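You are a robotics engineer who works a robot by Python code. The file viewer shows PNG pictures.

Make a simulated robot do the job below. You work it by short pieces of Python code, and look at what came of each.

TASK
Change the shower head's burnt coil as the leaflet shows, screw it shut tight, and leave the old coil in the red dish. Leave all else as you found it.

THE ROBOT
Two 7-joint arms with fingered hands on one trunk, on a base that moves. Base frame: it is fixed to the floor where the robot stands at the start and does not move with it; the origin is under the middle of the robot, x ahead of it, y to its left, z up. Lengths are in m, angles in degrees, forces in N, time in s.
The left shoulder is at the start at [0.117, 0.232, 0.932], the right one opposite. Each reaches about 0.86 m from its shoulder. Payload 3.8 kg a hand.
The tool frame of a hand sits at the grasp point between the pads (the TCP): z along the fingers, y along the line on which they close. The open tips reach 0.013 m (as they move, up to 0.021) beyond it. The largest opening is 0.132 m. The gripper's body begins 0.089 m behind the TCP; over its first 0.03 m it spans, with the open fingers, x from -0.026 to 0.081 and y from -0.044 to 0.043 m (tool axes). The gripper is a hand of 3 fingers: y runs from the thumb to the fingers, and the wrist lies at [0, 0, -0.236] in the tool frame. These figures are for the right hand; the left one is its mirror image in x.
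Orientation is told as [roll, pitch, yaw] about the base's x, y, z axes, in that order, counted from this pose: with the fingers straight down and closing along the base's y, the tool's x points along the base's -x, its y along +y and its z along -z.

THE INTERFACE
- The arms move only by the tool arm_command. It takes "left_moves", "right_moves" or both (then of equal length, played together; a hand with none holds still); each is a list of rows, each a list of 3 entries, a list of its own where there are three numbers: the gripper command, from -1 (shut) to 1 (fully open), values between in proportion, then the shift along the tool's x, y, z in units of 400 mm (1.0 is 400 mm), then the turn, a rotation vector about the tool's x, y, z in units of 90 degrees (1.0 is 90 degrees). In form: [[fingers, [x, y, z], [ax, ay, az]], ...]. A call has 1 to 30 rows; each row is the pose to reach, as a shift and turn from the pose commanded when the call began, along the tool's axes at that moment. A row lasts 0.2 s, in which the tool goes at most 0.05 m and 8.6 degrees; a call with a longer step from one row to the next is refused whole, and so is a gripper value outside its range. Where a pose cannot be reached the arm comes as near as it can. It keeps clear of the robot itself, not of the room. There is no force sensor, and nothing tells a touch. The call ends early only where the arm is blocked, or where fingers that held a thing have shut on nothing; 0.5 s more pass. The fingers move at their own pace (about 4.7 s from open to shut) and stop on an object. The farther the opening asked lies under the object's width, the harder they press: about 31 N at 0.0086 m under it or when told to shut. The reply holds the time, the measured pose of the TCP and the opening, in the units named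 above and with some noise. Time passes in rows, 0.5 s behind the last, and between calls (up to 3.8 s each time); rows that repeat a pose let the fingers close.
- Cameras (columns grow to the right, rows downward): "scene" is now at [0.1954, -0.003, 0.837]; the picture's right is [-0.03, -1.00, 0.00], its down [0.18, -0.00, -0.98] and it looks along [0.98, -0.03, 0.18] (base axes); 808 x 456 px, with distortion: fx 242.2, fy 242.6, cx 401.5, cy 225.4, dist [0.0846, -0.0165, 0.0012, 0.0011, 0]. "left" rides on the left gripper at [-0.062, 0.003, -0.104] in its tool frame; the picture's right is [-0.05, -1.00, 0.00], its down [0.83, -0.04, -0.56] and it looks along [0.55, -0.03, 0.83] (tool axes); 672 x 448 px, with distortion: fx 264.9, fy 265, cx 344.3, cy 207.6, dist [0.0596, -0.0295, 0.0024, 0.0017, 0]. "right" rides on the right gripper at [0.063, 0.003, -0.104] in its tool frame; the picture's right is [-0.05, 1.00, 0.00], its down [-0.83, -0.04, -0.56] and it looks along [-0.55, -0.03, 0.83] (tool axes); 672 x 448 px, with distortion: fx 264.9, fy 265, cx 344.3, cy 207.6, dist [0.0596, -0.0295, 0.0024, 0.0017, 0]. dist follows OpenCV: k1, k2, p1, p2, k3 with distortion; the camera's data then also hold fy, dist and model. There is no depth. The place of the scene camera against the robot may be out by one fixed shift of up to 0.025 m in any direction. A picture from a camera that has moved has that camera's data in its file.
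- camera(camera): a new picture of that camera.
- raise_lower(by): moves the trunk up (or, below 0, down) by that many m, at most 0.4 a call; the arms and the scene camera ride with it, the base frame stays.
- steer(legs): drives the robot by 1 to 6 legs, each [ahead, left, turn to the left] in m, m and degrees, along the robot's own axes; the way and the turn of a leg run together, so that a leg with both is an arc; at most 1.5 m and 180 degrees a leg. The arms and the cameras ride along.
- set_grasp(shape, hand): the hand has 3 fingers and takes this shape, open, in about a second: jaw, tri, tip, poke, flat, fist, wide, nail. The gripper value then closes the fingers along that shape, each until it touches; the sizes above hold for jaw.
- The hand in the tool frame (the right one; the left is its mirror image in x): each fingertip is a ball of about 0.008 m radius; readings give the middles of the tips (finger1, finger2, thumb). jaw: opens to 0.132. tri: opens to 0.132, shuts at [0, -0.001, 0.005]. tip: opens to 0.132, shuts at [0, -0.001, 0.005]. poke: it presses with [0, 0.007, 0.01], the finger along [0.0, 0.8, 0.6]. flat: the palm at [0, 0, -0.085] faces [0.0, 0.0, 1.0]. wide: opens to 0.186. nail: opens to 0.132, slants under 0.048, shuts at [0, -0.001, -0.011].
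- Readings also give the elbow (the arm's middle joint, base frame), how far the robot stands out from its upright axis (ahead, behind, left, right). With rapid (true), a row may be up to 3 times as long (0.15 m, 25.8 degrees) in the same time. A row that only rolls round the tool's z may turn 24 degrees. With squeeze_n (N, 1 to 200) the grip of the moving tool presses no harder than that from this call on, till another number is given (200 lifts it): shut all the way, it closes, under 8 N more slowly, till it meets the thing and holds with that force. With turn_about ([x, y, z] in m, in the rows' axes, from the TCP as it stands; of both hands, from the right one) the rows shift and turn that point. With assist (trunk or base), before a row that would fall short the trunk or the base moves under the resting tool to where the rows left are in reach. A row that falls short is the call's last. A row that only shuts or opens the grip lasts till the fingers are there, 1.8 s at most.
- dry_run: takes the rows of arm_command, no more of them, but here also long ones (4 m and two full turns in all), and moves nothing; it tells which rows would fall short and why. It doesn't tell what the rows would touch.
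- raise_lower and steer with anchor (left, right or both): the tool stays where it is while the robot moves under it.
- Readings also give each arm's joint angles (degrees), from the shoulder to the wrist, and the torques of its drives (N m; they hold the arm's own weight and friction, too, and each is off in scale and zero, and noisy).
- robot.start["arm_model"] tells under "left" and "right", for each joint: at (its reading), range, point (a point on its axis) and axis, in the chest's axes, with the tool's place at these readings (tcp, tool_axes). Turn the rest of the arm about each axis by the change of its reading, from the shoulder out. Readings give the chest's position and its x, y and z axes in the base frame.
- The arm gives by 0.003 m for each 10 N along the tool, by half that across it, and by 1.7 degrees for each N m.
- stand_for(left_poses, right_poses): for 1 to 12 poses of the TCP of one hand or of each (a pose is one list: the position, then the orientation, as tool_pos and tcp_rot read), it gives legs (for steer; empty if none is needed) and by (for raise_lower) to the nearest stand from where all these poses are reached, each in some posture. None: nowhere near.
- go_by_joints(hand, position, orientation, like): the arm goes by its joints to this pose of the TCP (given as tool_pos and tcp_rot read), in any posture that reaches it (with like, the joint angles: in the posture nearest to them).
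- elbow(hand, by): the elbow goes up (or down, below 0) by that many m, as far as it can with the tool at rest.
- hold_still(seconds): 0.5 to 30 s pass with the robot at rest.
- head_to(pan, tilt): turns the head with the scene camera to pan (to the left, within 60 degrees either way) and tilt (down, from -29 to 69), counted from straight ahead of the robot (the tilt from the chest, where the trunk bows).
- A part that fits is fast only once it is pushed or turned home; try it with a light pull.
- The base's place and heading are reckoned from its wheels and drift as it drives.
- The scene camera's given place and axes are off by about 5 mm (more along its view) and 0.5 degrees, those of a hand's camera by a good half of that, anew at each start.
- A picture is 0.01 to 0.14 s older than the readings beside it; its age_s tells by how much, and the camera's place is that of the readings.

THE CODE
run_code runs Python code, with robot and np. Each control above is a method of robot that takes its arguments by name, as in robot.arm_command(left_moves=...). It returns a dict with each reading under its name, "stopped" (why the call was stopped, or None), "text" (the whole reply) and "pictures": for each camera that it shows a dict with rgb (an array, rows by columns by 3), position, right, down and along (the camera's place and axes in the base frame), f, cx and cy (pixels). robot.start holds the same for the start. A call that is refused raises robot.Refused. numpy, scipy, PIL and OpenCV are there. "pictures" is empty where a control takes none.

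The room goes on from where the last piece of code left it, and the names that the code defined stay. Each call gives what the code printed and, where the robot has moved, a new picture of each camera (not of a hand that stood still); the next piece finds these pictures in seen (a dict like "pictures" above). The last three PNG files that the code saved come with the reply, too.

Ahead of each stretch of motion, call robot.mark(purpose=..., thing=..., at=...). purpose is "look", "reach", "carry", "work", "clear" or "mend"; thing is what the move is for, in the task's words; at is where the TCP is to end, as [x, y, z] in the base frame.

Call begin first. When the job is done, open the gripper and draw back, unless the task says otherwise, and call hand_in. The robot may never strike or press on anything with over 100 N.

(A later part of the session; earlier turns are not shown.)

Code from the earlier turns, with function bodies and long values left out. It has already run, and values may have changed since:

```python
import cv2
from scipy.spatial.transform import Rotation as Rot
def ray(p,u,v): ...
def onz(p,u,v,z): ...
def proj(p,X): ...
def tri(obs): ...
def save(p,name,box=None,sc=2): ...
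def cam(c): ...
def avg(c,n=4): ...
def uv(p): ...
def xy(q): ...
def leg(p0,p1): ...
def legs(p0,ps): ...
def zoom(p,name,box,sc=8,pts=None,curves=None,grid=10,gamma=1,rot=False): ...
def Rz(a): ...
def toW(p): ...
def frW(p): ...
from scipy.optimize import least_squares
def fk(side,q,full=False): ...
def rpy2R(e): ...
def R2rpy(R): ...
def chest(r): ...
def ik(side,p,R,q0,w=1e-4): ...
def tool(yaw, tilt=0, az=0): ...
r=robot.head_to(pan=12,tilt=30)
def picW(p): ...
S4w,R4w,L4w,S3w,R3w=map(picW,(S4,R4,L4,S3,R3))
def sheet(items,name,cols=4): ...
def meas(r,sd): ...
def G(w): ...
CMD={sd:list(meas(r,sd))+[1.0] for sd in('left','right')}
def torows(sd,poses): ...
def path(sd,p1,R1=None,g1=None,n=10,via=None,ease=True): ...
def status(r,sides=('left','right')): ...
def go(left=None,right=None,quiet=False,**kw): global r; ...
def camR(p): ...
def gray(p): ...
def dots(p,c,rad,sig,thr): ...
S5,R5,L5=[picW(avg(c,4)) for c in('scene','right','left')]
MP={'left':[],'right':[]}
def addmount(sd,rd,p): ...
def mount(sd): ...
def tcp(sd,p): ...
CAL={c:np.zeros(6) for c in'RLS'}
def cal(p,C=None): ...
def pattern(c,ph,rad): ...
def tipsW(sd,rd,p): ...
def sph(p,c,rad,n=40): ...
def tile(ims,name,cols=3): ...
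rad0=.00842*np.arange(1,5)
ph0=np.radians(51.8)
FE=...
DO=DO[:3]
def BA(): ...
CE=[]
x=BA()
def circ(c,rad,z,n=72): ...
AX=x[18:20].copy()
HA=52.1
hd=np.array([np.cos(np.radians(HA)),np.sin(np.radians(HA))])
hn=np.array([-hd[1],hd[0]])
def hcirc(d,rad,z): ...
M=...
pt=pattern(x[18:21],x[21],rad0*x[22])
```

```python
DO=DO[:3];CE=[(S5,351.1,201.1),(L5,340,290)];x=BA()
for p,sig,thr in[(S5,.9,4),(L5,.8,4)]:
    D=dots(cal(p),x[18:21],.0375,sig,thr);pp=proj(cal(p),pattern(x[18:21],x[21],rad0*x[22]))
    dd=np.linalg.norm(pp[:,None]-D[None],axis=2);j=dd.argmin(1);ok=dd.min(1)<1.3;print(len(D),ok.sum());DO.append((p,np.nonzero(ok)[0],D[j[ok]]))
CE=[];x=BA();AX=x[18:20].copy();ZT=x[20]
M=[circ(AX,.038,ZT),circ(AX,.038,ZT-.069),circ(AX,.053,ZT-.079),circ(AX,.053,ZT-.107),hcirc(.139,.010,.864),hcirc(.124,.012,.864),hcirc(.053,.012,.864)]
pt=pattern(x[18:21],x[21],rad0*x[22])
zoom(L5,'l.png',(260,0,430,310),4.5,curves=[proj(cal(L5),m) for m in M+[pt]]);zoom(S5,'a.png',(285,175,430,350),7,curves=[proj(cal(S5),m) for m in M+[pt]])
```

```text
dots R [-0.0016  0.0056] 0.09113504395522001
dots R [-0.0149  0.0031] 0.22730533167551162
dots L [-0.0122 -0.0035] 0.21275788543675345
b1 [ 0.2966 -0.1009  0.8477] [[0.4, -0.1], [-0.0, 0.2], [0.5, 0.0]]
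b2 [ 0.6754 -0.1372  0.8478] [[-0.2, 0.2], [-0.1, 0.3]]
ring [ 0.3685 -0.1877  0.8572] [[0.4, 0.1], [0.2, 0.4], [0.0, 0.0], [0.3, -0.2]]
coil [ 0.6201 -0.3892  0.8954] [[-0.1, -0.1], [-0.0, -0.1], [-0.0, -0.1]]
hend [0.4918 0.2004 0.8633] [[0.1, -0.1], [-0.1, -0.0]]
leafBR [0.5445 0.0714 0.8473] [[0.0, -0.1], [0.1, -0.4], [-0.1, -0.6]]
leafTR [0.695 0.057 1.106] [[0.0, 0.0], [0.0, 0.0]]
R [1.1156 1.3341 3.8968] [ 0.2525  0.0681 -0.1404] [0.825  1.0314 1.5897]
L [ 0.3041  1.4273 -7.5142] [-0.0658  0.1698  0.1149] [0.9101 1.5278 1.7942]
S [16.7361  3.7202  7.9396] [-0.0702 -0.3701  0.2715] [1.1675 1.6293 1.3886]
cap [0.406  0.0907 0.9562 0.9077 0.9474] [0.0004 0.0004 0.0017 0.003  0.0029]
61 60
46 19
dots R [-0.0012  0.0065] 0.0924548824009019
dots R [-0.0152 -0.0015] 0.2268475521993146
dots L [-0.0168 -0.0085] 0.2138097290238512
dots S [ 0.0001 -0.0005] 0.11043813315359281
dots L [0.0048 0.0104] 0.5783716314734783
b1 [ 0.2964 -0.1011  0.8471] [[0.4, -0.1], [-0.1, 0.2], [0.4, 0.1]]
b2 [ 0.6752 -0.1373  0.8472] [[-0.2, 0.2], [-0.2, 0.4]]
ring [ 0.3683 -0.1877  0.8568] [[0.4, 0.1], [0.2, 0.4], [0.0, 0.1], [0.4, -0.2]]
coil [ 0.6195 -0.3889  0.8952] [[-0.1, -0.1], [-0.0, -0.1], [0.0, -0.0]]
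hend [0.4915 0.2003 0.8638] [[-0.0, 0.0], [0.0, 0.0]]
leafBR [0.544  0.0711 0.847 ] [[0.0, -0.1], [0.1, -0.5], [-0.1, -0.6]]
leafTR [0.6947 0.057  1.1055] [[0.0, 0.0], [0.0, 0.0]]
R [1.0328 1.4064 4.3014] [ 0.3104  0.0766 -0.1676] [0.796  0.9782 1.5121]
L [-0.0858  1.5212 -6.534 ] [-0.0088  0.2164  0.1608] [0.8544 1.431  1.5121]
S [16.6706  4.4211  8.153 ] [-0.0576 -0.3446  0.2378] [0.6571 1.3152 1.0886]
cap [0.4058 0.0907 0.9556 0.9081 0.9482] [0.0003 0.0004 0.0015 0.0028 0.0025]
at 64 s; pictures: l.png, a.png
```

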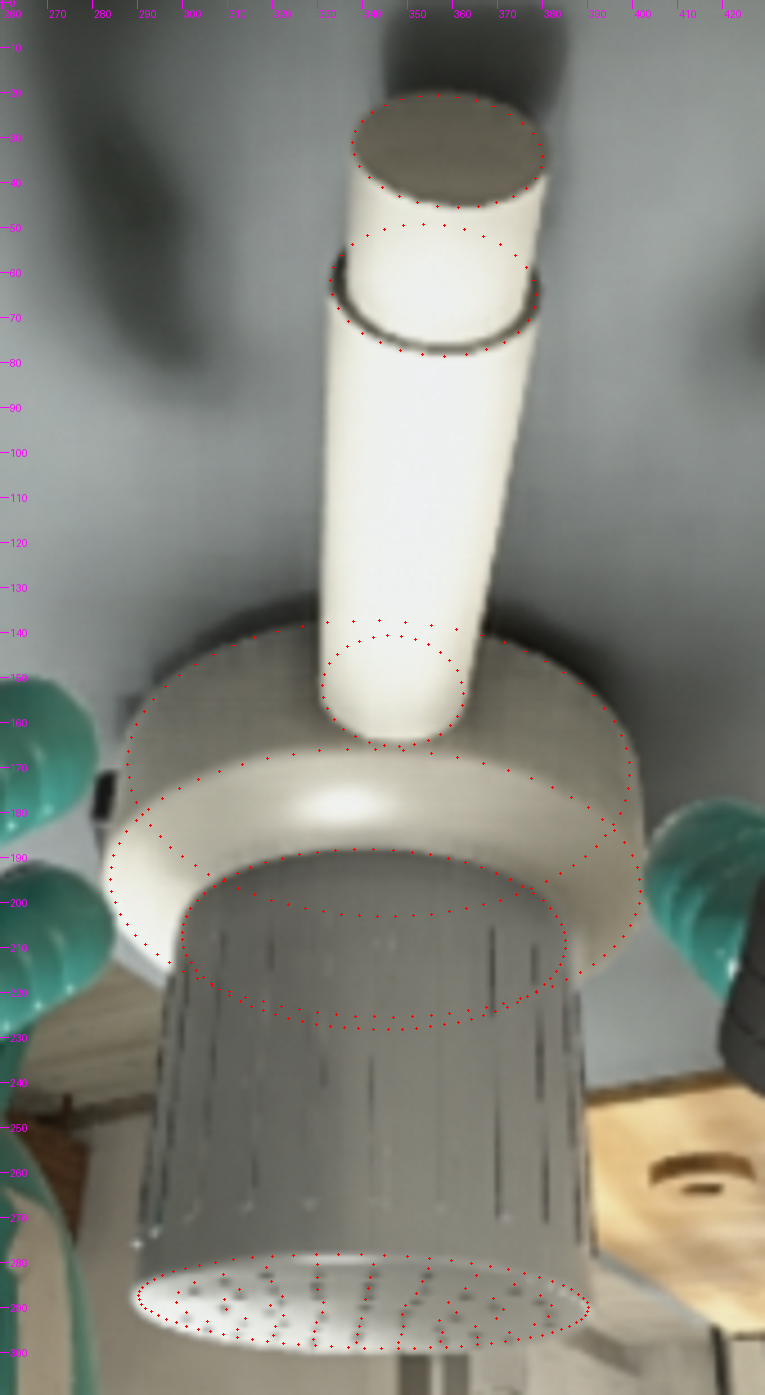

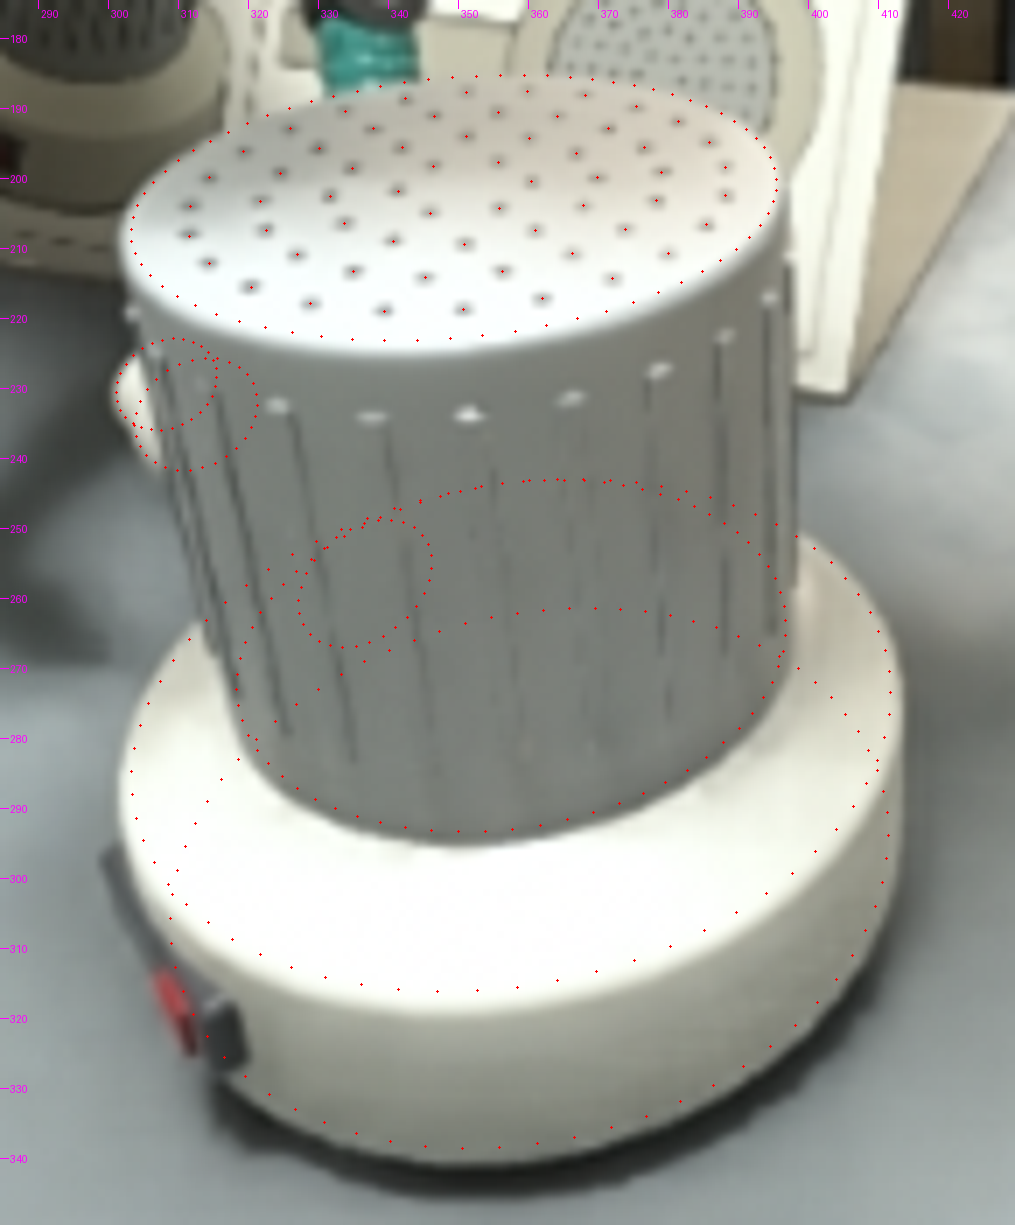

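```python
SN={}
def snap(tag,n=3,cams=('scene','right','left')):
    o={}
    for c in cams:
        p=picW(avg(c,n));p['c']=c[0].upper();o[p['c']]=p
        if c!='scene':addmount(c,r,p)
    o['r']=r;SN[tag]=o;return o
def sync(o,sides=('left','right')):
    for sd in sides: CMD[sd][0],CMD[sd][1]=tcp(sd,o[sd[0].upper()])
def show(o):
    for sd in('left','right'):
        if sd[0].upper() in o:
            t,R=tcp(sd,o[sd[0].upper()]);print(' cam-tcp',sd,t,R2rpy(R).round(2),'err',((t-CMD[sd][0])*1e3).round(1),np.degrees(Rot.from_matrix(R@CMD[sd][1].T).as_rotvec()).round(2))
sync({'L':L5,'R':R5})
GL=np.r_[AX+hd*.10,.868];RL=tool(HA,28,HA);GC=np.r_[AX,.935]
pl=path('left',GL,RL,G(.046),n=8);pr=path('right',GC,tool(-168),G(.10),n=8)
pl+=[(GL,RL,G(.046)),(GL,RL,-1),(GL,RL,-1)];pr+=[(GC,tool(-168),G(.10)),(GC,tool(-168),-1),(GC,tool(-168),-1)]
go(pl,pr);o=snap('capgrip');show(o)
```

```text
left [0.4667 0.1692 0.8693] [ 0.2 27.8 52.1] err mm [-0.6 -0.3  1.3] deg [ 0.3  0.  -0.1] w 0.0202 
   tips [[-0.0123, 0.0161, 0.0049], [0.0122, 0.0144, 0.0049], [-0.0002, -0.0191, 0.0026]] 
   q [80.8, 54.8, -83.5, 77.6, -59.8, 73.8, -7.1] tau [16.4, 4.84, 4.25, -0.83, 0.43, 0.1, -0.27]
right [0.4056 0.0897 0.9345] [  -0.1   -0.3 -167.4] err mm [-0.2 -1.  -0.5] deg [0.  0.3 0.6] w 0.0691 
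   tips [[0.012, 0.043, 0.0045], [-0.0113, 0.042, 0.0049], [0.0006, -0.0451, 0.0041]] 
   q [118.2, 18.2, -104.3, 83.9, 115.8, -62.5, 156.7] tau [16.77, 5.78, 5.38, -2.6, -0.18, 0.07, 0.23]
t 67.8 stopped None chest [-0.0142 -0.0016  1.1804]
 cam-tcp left [0.4675 0.1696 0.8682] [ 0.13 27.92 52.21] err [0.2 0.1 0.2] [0.13 0.04 0.05]
 cam-tcp right [0.4052 0.0898 0.9347] [  -0.04   -0.17 -167.42] err [-0.6 -0.8 -0.3] [0.   0.17 0.58]
at 68 s; pictures: scene, right, left
```

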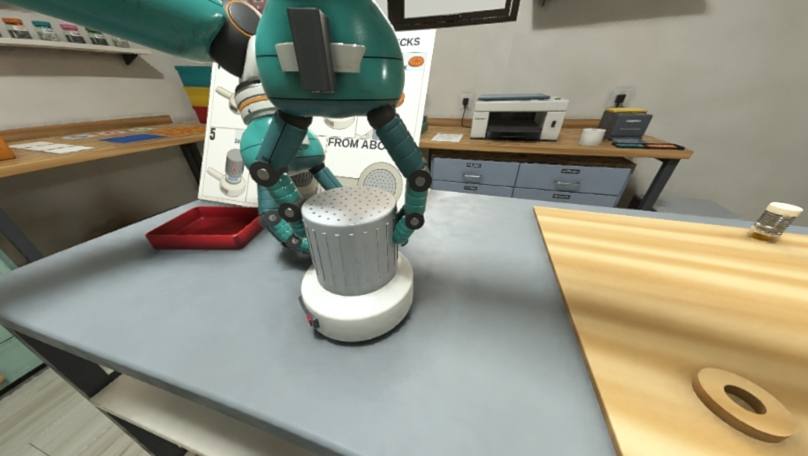

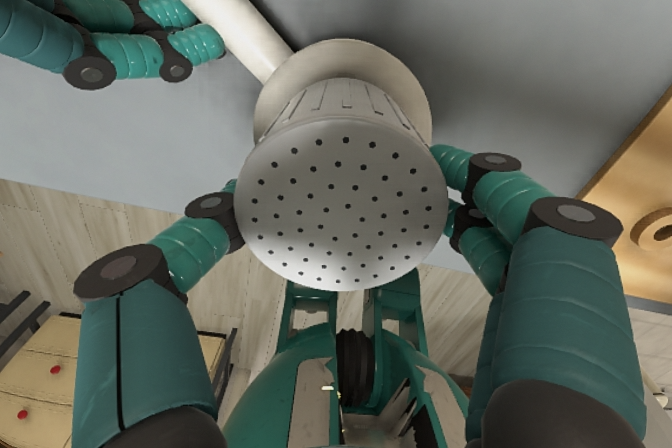

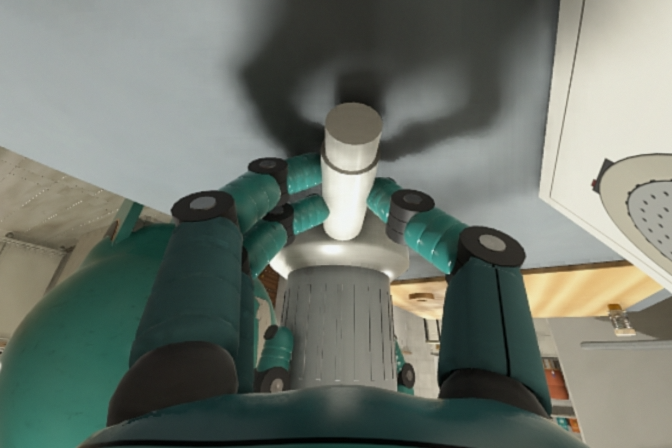

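```python
SC=x[22];PAT=pattern([0,0,0],0,rad0*SC)
def cappose(p,c0,free=True,pr=True):
    q=cal(p);sig=2.0 if p['c']=='R' and np.linalg.norm(q['position']-c0)<.14 else 1.1
    D=dots(q,c0,.040,sig,10 if p['c']=='R' else 4);best=None
    for dx in(-3,0,3):
      for dy in(-3,0,3):
        for ph in np.arange(0,60,5):
            pp=proj(q,PAT@Rz(ph).T+c0)+[dx,dy]
            for it in range(3):
                dd=np.linalg.norm(pp[:,None]-D[None],axis=2);pp=pp+np.median(D[dd.argmin(1)]-pp,0)
            sc=np.minimum(np.linalg.norm(pp[:,None]-D[None],axis=2).min(1),4).mean()
            if best is None or sc<best[0]:best=(sc,ph,pp)
    y=np.r_[c0,best[1],0,0];pp=best[2]
    mod=lambda y:proj(q,PAT@(Rot.from_rotvec(np.radians([y[4],y[5],0])).as_matrix()@Rz(y[3])).T+y[:3])
    for th in(5,3,1.5,1):
        dd=np.linalg.norm(pp[:,None]-D[None],axis=2);j=dd.argmin(1);ok=dd.min(1)<th*(1 if p['c']=='R' else .7)
        y=least_squares(lambda y:np.r_[(mod(y)[ok]-D[j[ok]]).ravel(),y[4:]*(0 if free else 100)],y,x_scale=[.001]*3+[1]*3,loss='soft_l1',f_scale=.5).x;pp=mod(y)
    if pr:
        print(' cap',p['c'],y[:3],'ph,tilt',y[3:].round(2),'n',ok.sum(),'rms',np.std(pp[ok]-D[j[ok]]).round(2))
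        if p['c']=='R':
            t,R=tcp('right',p);print('   in tool mm',(R.T@(y[:3]-t)*1e3).round(2),'ph-yaw',((y[3]-R2rpy(R)[2])%60).round(1),'tilt',(R.T@np.r_[y[4:],0]).round(1))
    return y,(p,np.nonzero(ok)[0],D[j[ok]])
for c in'RS':cappose(o[c],np.r_[AX,ZT])
robot.mark(purpose='work',thing="the shower head's cap",at=list(frW(GC)))
go(right=[(GC+[0,0,.0003*a/40],tool(-168+a),-1) for a in(2,5,9,14,20,26,33,40)]);o=snap('u40');show(o)
for c in'RS':cappose(o[c],np.r_[AX,ZT])
```

```text
cap R [0.4059 0.0907 0.9567] ph,tilt [51.79  0.2  -0.15] n 60 rms 0.06
   in tool mm [  0.77  -0.73 -22.01] ph-yaw 39.2 tilt [ 0.2  0.2 -0. ]
 cap S [0.4054 0.0915 0.9558] ph,tilt [51.82  0.1   0.08] n 60 rms 0.12
left [0.4666 0.1696 0.8694] [ 0.3 27.8 52. ] err mm [-0.6  0.   1.4] deg [ 0.3  0.1 -0.2] w 0.0204 
   tips [[-0.0123, 0.0161, 0.0049], [0.0122, 0.0144, 0.0049], [-0.0002, -0.0191, 0.0026]] 
   q [80.8, 54.7, -83.5, 77.5, -59.8, 73.9, -7.2] tau [15.98, 4.21, 4.75, -0.68, 0.59, -0.23, -0.21]
right [0.4061 0.0916 0.9345] [   0.4    0.2 -127.6] err mm [ 0.3  0.9 -0.8] deg [-0.1 -0.4  0.4] w 0.0687 
   tips [[0.012, 0.043, 0.0045], [-0.0113, 0.042, 0.0049], [0.0006, -0.0451, 0.0041]] 
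   q [114.9, 18.9, -99.7, 84.2, 110.5, -66.1, 119.3] tau [17.71, 5.45, 6.93, -1.98, 0.05, 0.49, 0.18]
t 69.8 stopped None chest [-0.0143 -0.0016  1.1805]
 cam-tcp left [0.4674 0.1703 0.8679] [ 0.18 27.89 52.1 ] err [ 0.2  0.7 -0.1] [ 0.19  0.06 -0.09]
 cam-tcp right [0.4056 0.0916 0.9351] [   0.3     0.18 -127.61] err [-0.2  0.9 -0.2] [-0.04 -0.35  0.39]
 cap R [0.4055 0.0928 0.9572] ph,tilt [31.52  0.04 -0.24] n 60 rms 0.07
   in tool mm [  0.9   -0.68 -22.13] ph-yaw 39.1 tilt [-0.2  0.2  0. ]
 cap S [0.4048 0.0926 0.9564] ph,tilt [31.52 -0.36 -0.18] n 60 rms 0.13
at 70 s; pictures: scene, right
```

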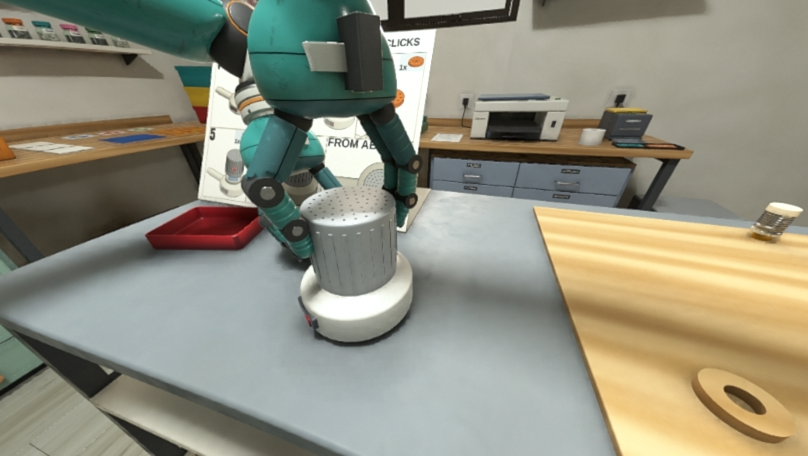

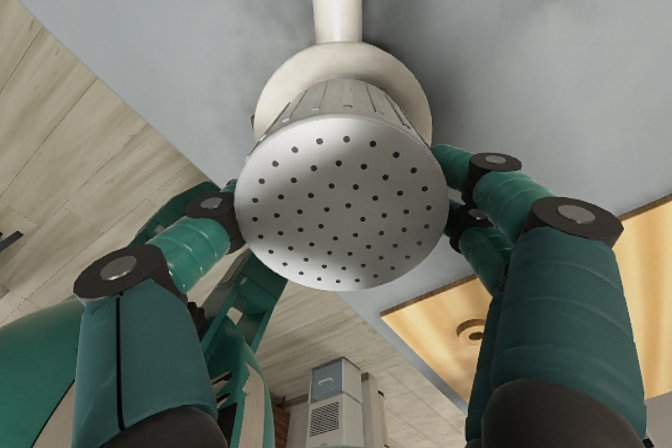

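```python
def screw(y0,y1,z0,z1,step=16):
    n=int(np.ceil(abs(y1-y0)/step));return [(np.r_[CMD['right'][0][:2],z0+(z1-z0)*i/n],tool(y0+(y1-y0)*i/n),CMD['right'][2]) for i in range(1,n+1)]
go(right=screw(-128,10,.9353,.9353+.004*138/360));o=snap('u178');show(o)
for c in'RS':cappose(o[c],np.r_[AX,ZT+.002])
tile([zoom(SN[k]['S'],None,(290,230,425,355),5.5,gamma=2) for k in('capgrip','u178')]+[zoom(SN[k]['L'],None,(260,200,425,320),4.5) for k in('capgrip','u178')],'a.png',2)
```

```text
left [0.4661 0.1693 0.8686] [ 0.2 28.  52. ] err mm [-1.2 -0.3  0.6] deg [ 0.1  0.1 -0.2] w 0.0205 
   tips [[-0.0123, 0.0161, 0.0049], [0.0122, 0.0144, 0.0049], [-0.0002, -0.0191, 0.0026]] 
   q [81.0, 54.9, -83.5, 77.8, -59.7, 73.8, -7.0] tau [16.23, 6.73, 4.2, -1.23, -0.15, -0.38, -0.24]
right [0.4059 0.0906 0.9369] [ 0.1 -0.2 10.2] err mm [ 0.1 -0.1  0.1] deg [ 0.1 -0.2  0.2] w 0.0687 
   tips [[0.012, 0.043, 0.0045], [-0.0113, 0.042, 0.0049], [0.0006, -0.0451, 0.0041]] 
   q [107.2, 19.8, -89.4, 84.2, 100.9, -74.8, -16.2] tau [17.31, 4.92, 6.35, 0.59, 0.49, -0.18, 0.13]
t 72.1 stopped None chest [-0.0137 -0.0016  1.18  ]
 cam-tcp left [0.4666 0.1694 0.8676] [ 0.2  27.93 52.08] err [-0.7 -0.2 -0.4] [ 0.16  0.09 -0.11]
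 cam-tcp right [0.4072 0.0919 0.9357] [ 0.17 -0.22 10.16] err [ 1.4  1.2 -1.1] [ 0.2  -0.19  0.16]
 cap R [0.4068 0.0914 0.9576] ph,tilt [49.27 -0.23  0.07] n 60 rms 0.08
   in tool mm [  0.41  -0.38 -21.93] ph-yaw 39.1 tilt [ 0.2  0.1 -0. ]
 cap S [0.4045 0.0911 0.9573] ph,tilt [49.39  0.03 -0.03] n 60 rms 0.11
at 72 s; pictures: scene, right, a.png
```

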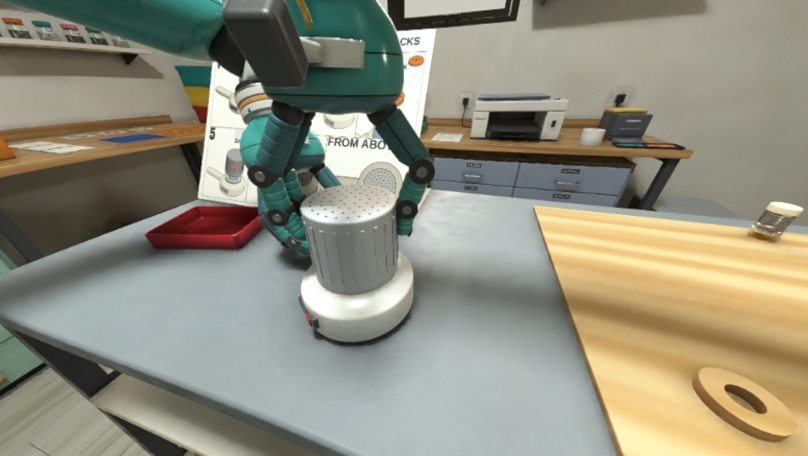

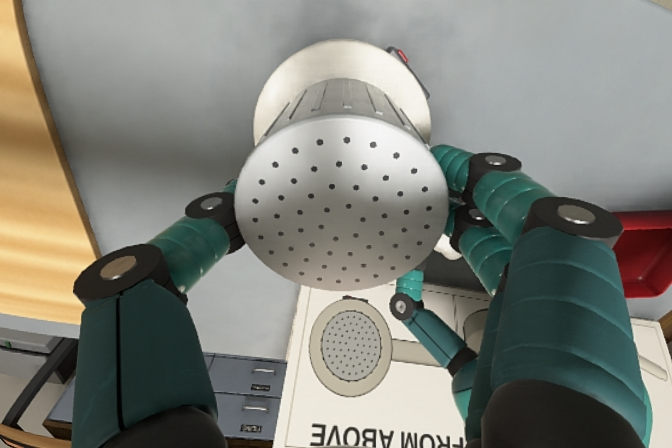

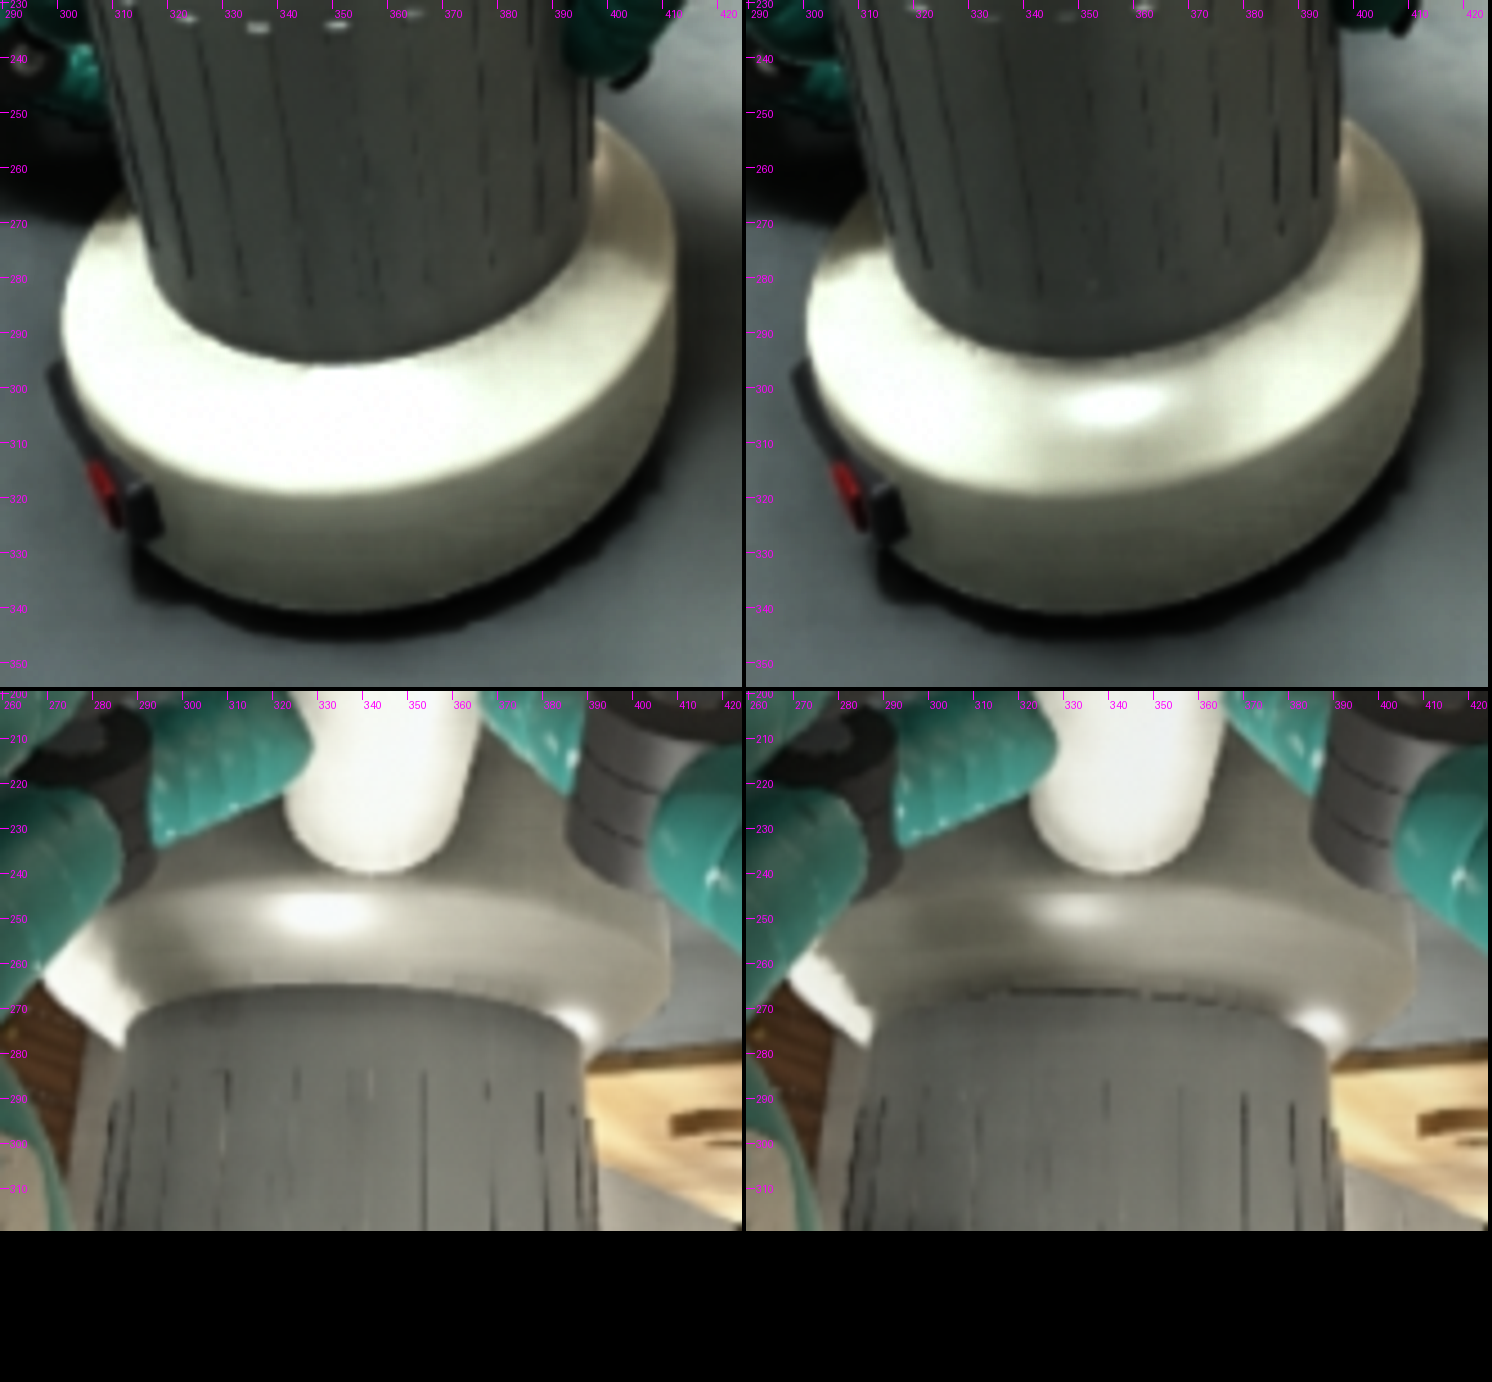

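```python
z=CMD['right'][0][2]
go(right=screw(10,155,z,z+.0017));o=snap('u323');show(o)
for c in'RS':cappose(o[c],np.r_[AX,ZT+.003])
tile([zoom(SN[k]['S'],None,(290,230,425,355),5.5,gamma=2) for k in('capgrip','u323')]+[zoom(SN[k]['L'],None,(260,200,425,320),4.5) for k in('capgrip','u323')],'a.png',2)
for m in MP['right']:print(m[0]*1e3)
```

```text
left [0.4664 0.1698 0.8698] [ 0.  27.9 52.2] err mm [-0.9  0.2  1.8] deg [ 0.1 -0.1  0.1] w 0.0205 
   tips [[-0.0123, 0.0161, 0.0049], [0.0122, 0.0144, 0.0049], [-0.0002, -0.0191, 0.0026]] 
   q [80.9, 54.9, -83.5, 77.7, -59.7, 73.8, -6.9] tau [15.58, 6.23, 3.98, -0.92, 0.04, -0.21, -0.27]
right [0.4063 0.0915 0.938 ] [  0.   -0.3 155.3] err mm [ 0.5  0.9 -0.5] deg [0.1 0.3 0.3] w 0.0687 
   tips [[0.012, 0.043, 0.0045], [-0.0113, 0.042, 0.0049], [0.0006, -0.0451, 0.0041]] 
   q [102.1, 19.5, -82.7, 84.1, 95.5, -80.9, -160.7] tau [18.11, 4.54, 7.95, 0.03, 0.09, -0.04, 0.19]
t 74.5 stopped None chest [-0.0138 -0.0015  1.1802]
 cam-tcp left [0.4668 0.1691 0.8687] [ 0.16 27.92 52.17] err [-0.4 -0.5  0.7] [ 0.15  0.06 -0.  ]
 cam-tcp right [0.4051 0.0914 0.9375] [  0.03  -0.21 155.3 ] err [-0.8  0.7 -1.1] [0.06 0.2  0.3 ]
 cap R [0.4054 0.0917 0.9592] ph,tilt [14.4  -0.13 -0.66] n 60 rms 0.06
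   in tool mm [  0.1   -0.42 -21.74] ph-yaw 39.1 tilt [ 0.2  0.7 -0. ]
 cap S [0.4061 0.0911 0.9585] ph,tilt [14.35 -0.04 -0.44] n 51 rms 0.14
[  63.8053    2.9886 -103.6   ]
[  64.3093    1.7638 -104.2945]
[  63.3427    3.6455 -105.1107]
[  63.03      2.3268 -104.7357]
[  63.2484    2.3887 -105.1657]
[  61.826    3.759 -103.11 ]
[  61.8126    3.5297 -103.8251]
at 75 s; pictures: scene, right, a.png
```

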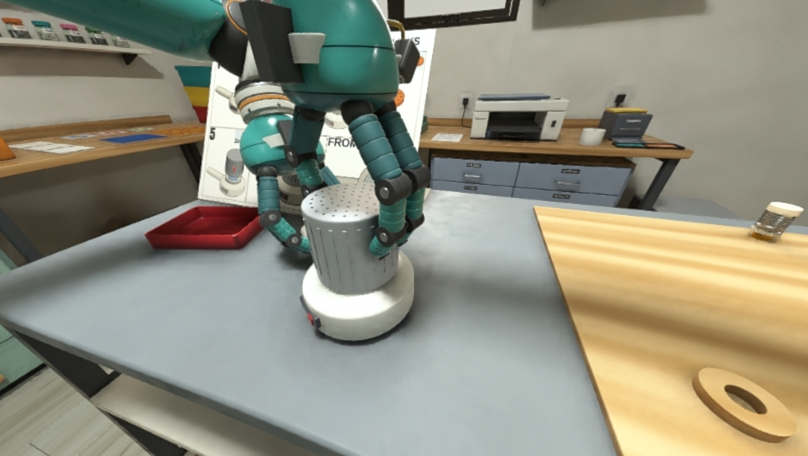

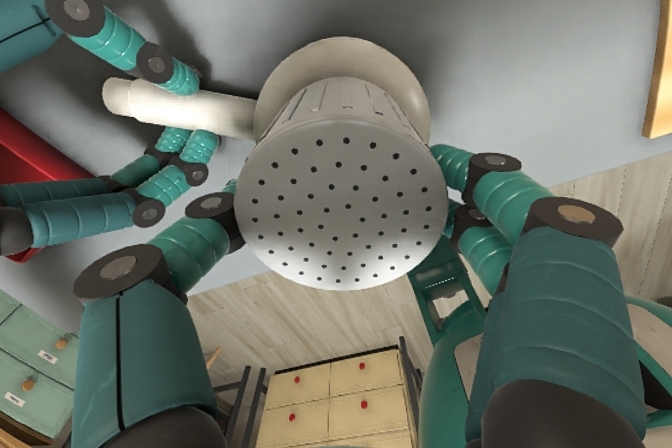

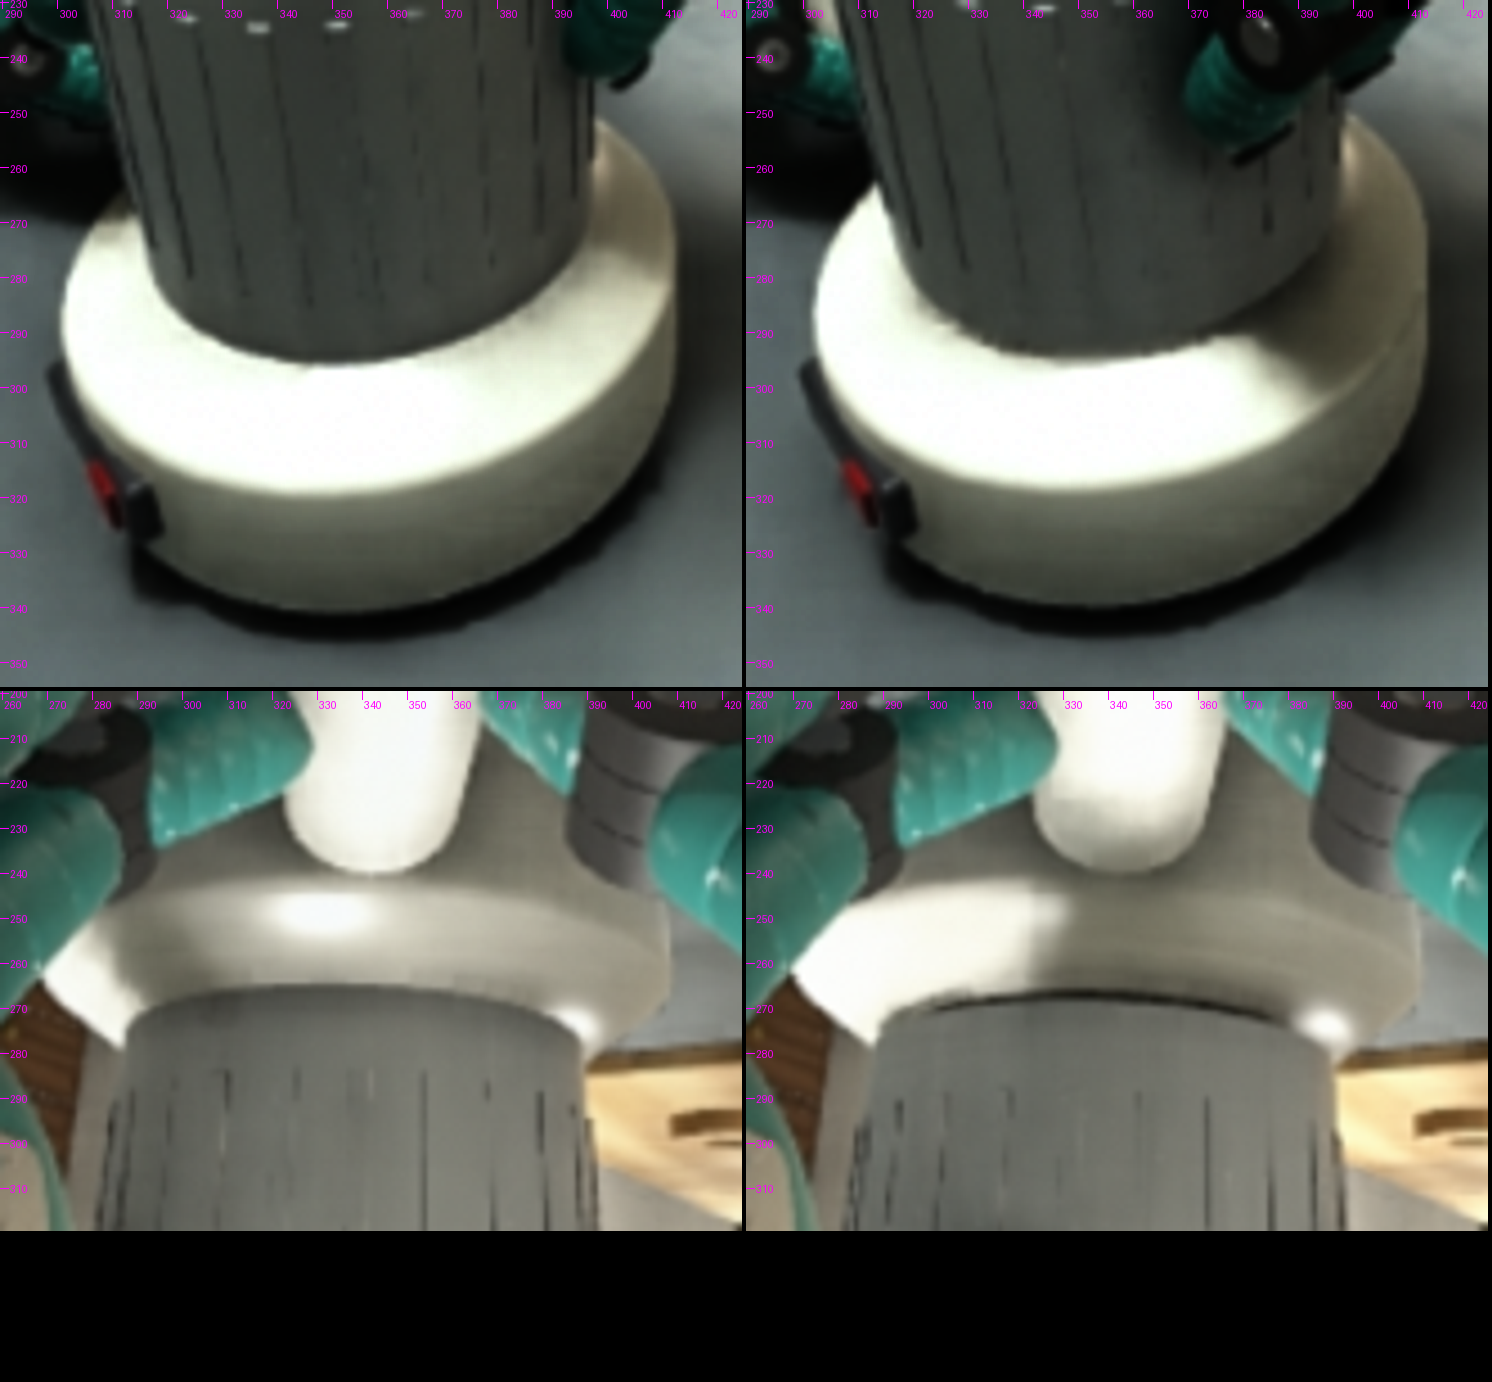

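```python
p=CMD['right'][0].copy();p[2]=.9372
rows=[(p,tool(155),-1),(p,tool(155),G(.098))]
CMDg=CMD['right'][2]
rows+=[(p,tool(155-160*i/7),G(.098)) for i in range(1,8)]
go(right=rows,quiet=True)
rows=[(p,tool(-5-160*i/7),G(.098)) for i in range(1,8)]+[(p,tool(-165),G(.098)),(p,tool(-165),-1),(p,tool(-165),-1)]
go(right=rows);o=snap('g2');show(o)
for c in'RS':cappose(o[c],np.r_[AX,ZT+.002])
go(right=screw(-165,-60,p[2],p[2]+.0022,13));o=snap('u428');show(o)
for c in'RS':cappose(o[c],np.r_[AX,ZT+.004])
tile([zoom(SN[k]['S'],None,(290,230,425,355),5.5,gamma=2) for k in('g2','u428')]+[zoom(SN[k]['L'],None,(260,200,425,320),4.5) for k in('g2','u428')],'a.png',2)
```

```text
left [0.4665 0.17   0.8694] [ 0.  27.9 52.2] err mm [-0.8  0.4  1.4] deg [ 0.1 -0.1  0.1] w 0.0199 
   tips [[-0.0123, 0.0161, 0.0049], [0.0122, 0.0144, 0.0049], [-0.0002, -0.0191, 0.0026]] 
   q [80.7, 54.7, -83.5, 77.5, -59.7, 73.8, -7.2] tau [16.47, 5.34, 4.25, -0.77, 0.53, 0.04, -0.29]
right [0.4051 0.0914 0.937 ] [  -0.4    0.2 -164.6] err mm [-0.7  0.8 -0.2] deg [ 0.4 -0.1  0.4] w 0.0689 
   tips [[0.0125, 0.0425, 0.005], [-0.0126, 0.0418, 0.0044], [-0.0004, -0.0436, 0.0044]] 
   q [118.2, 18.5, -103.9, 84.3, 115.3, -62.5, 154.5] tau [16.84, 6.09, 6.12, -2.28, -0.21, 0.29, 0.21]
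t 81.7 stopped None chest [-0.0144 -0.0016  1.1806]
 cam-tcp left [0.4669 0.1694 0.8685] [ 0.08 27.9  52.12] err [-0.4 -0.2  0.5] [ 0.13 -0.01 -0.02]
 cam-tcp right [0.4052 0.0913 0.936 ] [  -0.31    0.25 -164.64] err [-0.7  0.6 -1.2] [ 0.36 -0.16  0.36]
 cap R [0.4059 0.091  0.9578] ph,tilt [13.92  0.3  -0.23] n 60 rms 0.07
   in tool mm [  0.73   0.3  -21.84] ph-yaw 58.6 tilt [ 0.2  0.3 -0. ]
 cap S [0.4059 0.0913 0.9584] ph,tilt [13.85  0.06  0.06] n 60 rms 0.12
left [0.4661 0.1699 0.8696] [-0. 28. 52.] err mm [-1.1  0.4  1.6] deg [ 0.   0.  -0.1] w 0.0199 
   tips [[-0.0123, 0.0161, 0.0049], [0.0122, 0.0144, 0.0049], [-0.0002, -0.0191, 0.0026]] 
   q [80.9, 55.0, -83.4, 77.8, -59.7, 73.7, -7.2] tau [16.25, 5.75, 4.49, -0.67, 0.33, -0.27, -0.12]
right [0.405  0.0916 0.9372] [ -0.1   0.2 -59.6] err mm [-0.8  0.9 -2.2] deg [0.1 0.2 0.4] w 0.0688 
   tips [[0.0125, 0.0425, 0.005], [-0.0126, 0.0418, 0.0044], [-0.0004, -0.0436, 0.0044]] 
   q [110.7, 19.8, -93.6, 84.2, 105.6, -71.4, 52.5] tau [18.16, 5.31, 7.26, -1.1, 0.32, 0.43, 0.13]
t 84.0 stopped None chest [-0.0138 -0.0015  1.1801]
 cam-tcp left [0.4664 0.1694 0.8688] [-0.02 27.97 51.94] err [-0.8 -0.2  0.8] [ 0.02 -0.03 -0.15]
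 cam-tcp right [0.4048 0.0924 0.9383] [ -0.02   0.23 -59.54] err [-1.   1.7 -1.1] [0.19 0.14 0.46]
 cap R [0.4045 0.0936 0.9602] ph,tilt [-1.08 -0.66 -0.32] n 60 rms 0.07
   in tool mm [  1.25   0.34 -21.9 ] ph-yaw 58.5 tilt [ 0.1 -0.7  0. ]
 cap S [0.4037 0.0934 0.96  ] ph,tilt [-1.24 -0.91 -0.3 ] n 30 rms 0.14
at 84 s; pictures: scene, right, a.png
```

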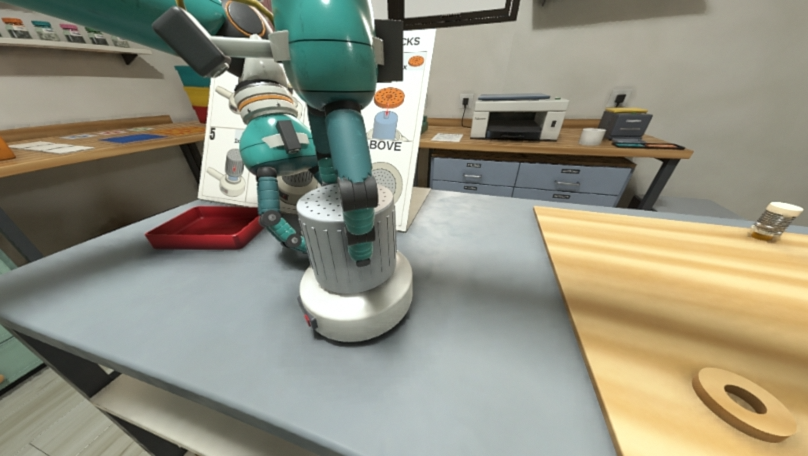

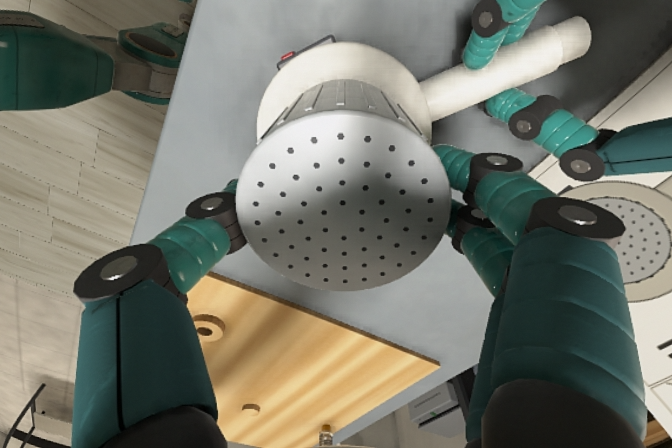

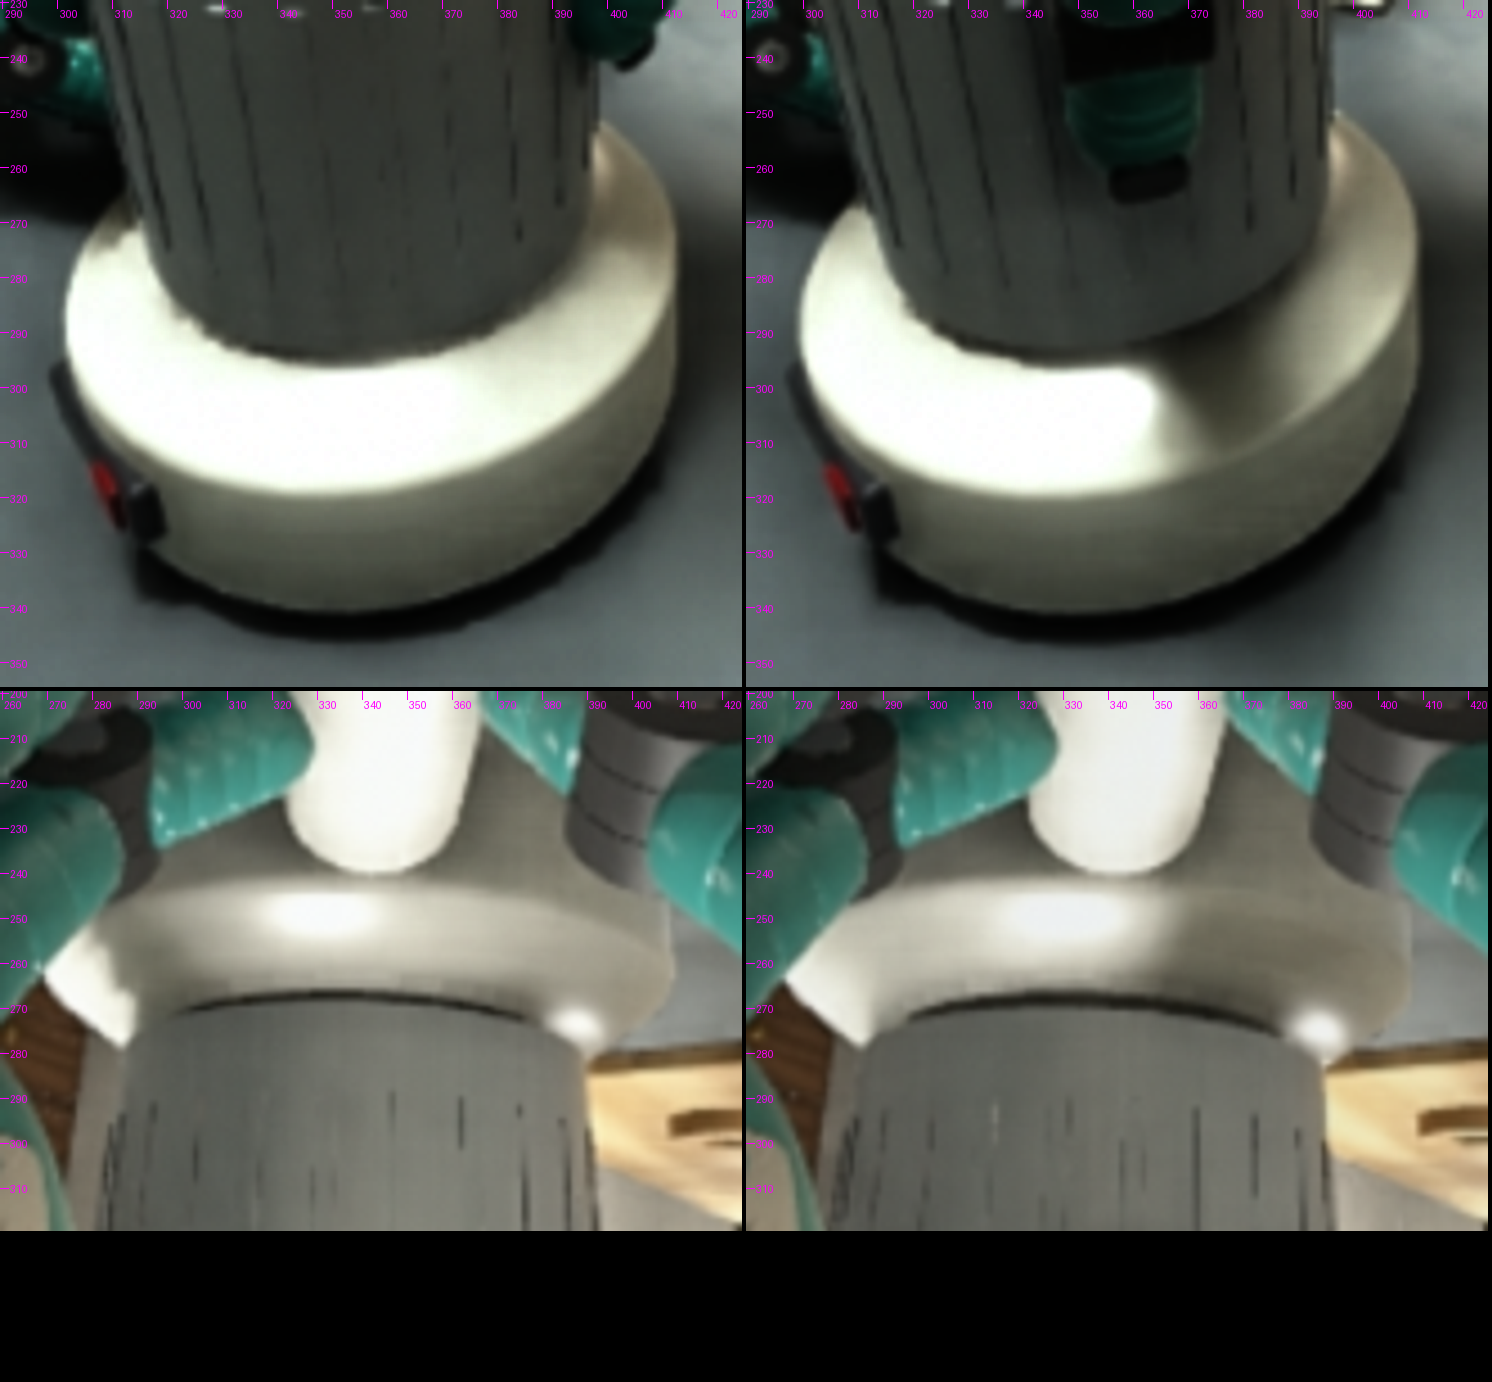

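```python
z=CMD['right'][0][2]
go(right=screw(-60,70,z,z+.0013));o=snap('u558');show(o)
for c in'RS':cappose(o[c],np.r_[AX,ZT+.005])
tile([zoom(SN[k]['S'],None,(290,230,425,355),5.5,gamma=2) for k in('g2','u558')]+[zoom(SN[k]['L'],None,(260,200,425,320),4.5) for k in('g2','u558')],'a.png',2)
```

```text
left [0.4671 0.1699 0.8702] [ 0.1 28.  52. ] err mm [-0.1  0.4  2.2] deg [ 0.1  0.1 -0.1] w 0.0197 
   tips [[-0.0123, 0.0161, 0.0049], [0.0122, 0.0144, 0.0049], [-0.0002, -0.0191, 0.0026]] 
   q [81.0, 54.9, -83.4, 77.9, -59.7, 73.8, -7.0] tau [15.73, 6.68, 3.82, -1.76, -0.23, -0.47, -0.24]
right [0.406  0.0917 0.9385] [-0.2 -0.2 70.6] err mm [ 0.1  1.  -2.2] deg [ 0.1 -0.3  0.6] w 0.0688 
   tips [[0.0125, 0.0425, 0.005], [-0.0126, 0.0418, 0.0044], [-0.0004, -0.0436, 0.0044]] 
   q [104.3, 19.7, -85.2, 84.3, 97.5, -78.6, -75.8] tau [17.56, 4.93, 7.64, 0.85, 0.49, -0.31, 0.12]
t 86.2 stopped None chest [-0.0137 -0.0016  1.1801]
 cam-tcp left [0.4674 0.1687 0.8697] [ 0.04 28.07 52.  ] err [ 0.2 -0.9  1.7] [-0.03  0.07 -0.12]
 cam-tcp right [0.4048 0.0922 0.9385] [-0.15 -0.14 70.46] err [-1.   1.6 -2.2] [ 0.08 -0.19  0.46]
 cap R [0.4041 0.0917 0.9603] ph,tilt [ 8.86 -0.16 -0.24] n 60 rms 0.07
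   in tool mm [  0.73   0.39 -21.84] ph-yaw 58.4 tilt [ 0.3  0.1 -0. ]
 cap S [0.4039 0.0908 0.9606] ph,tilt [ 8.69  0.1  -0.18] n 56 rms 0.11
at 86 s; pictures: scene, right, a.png
```

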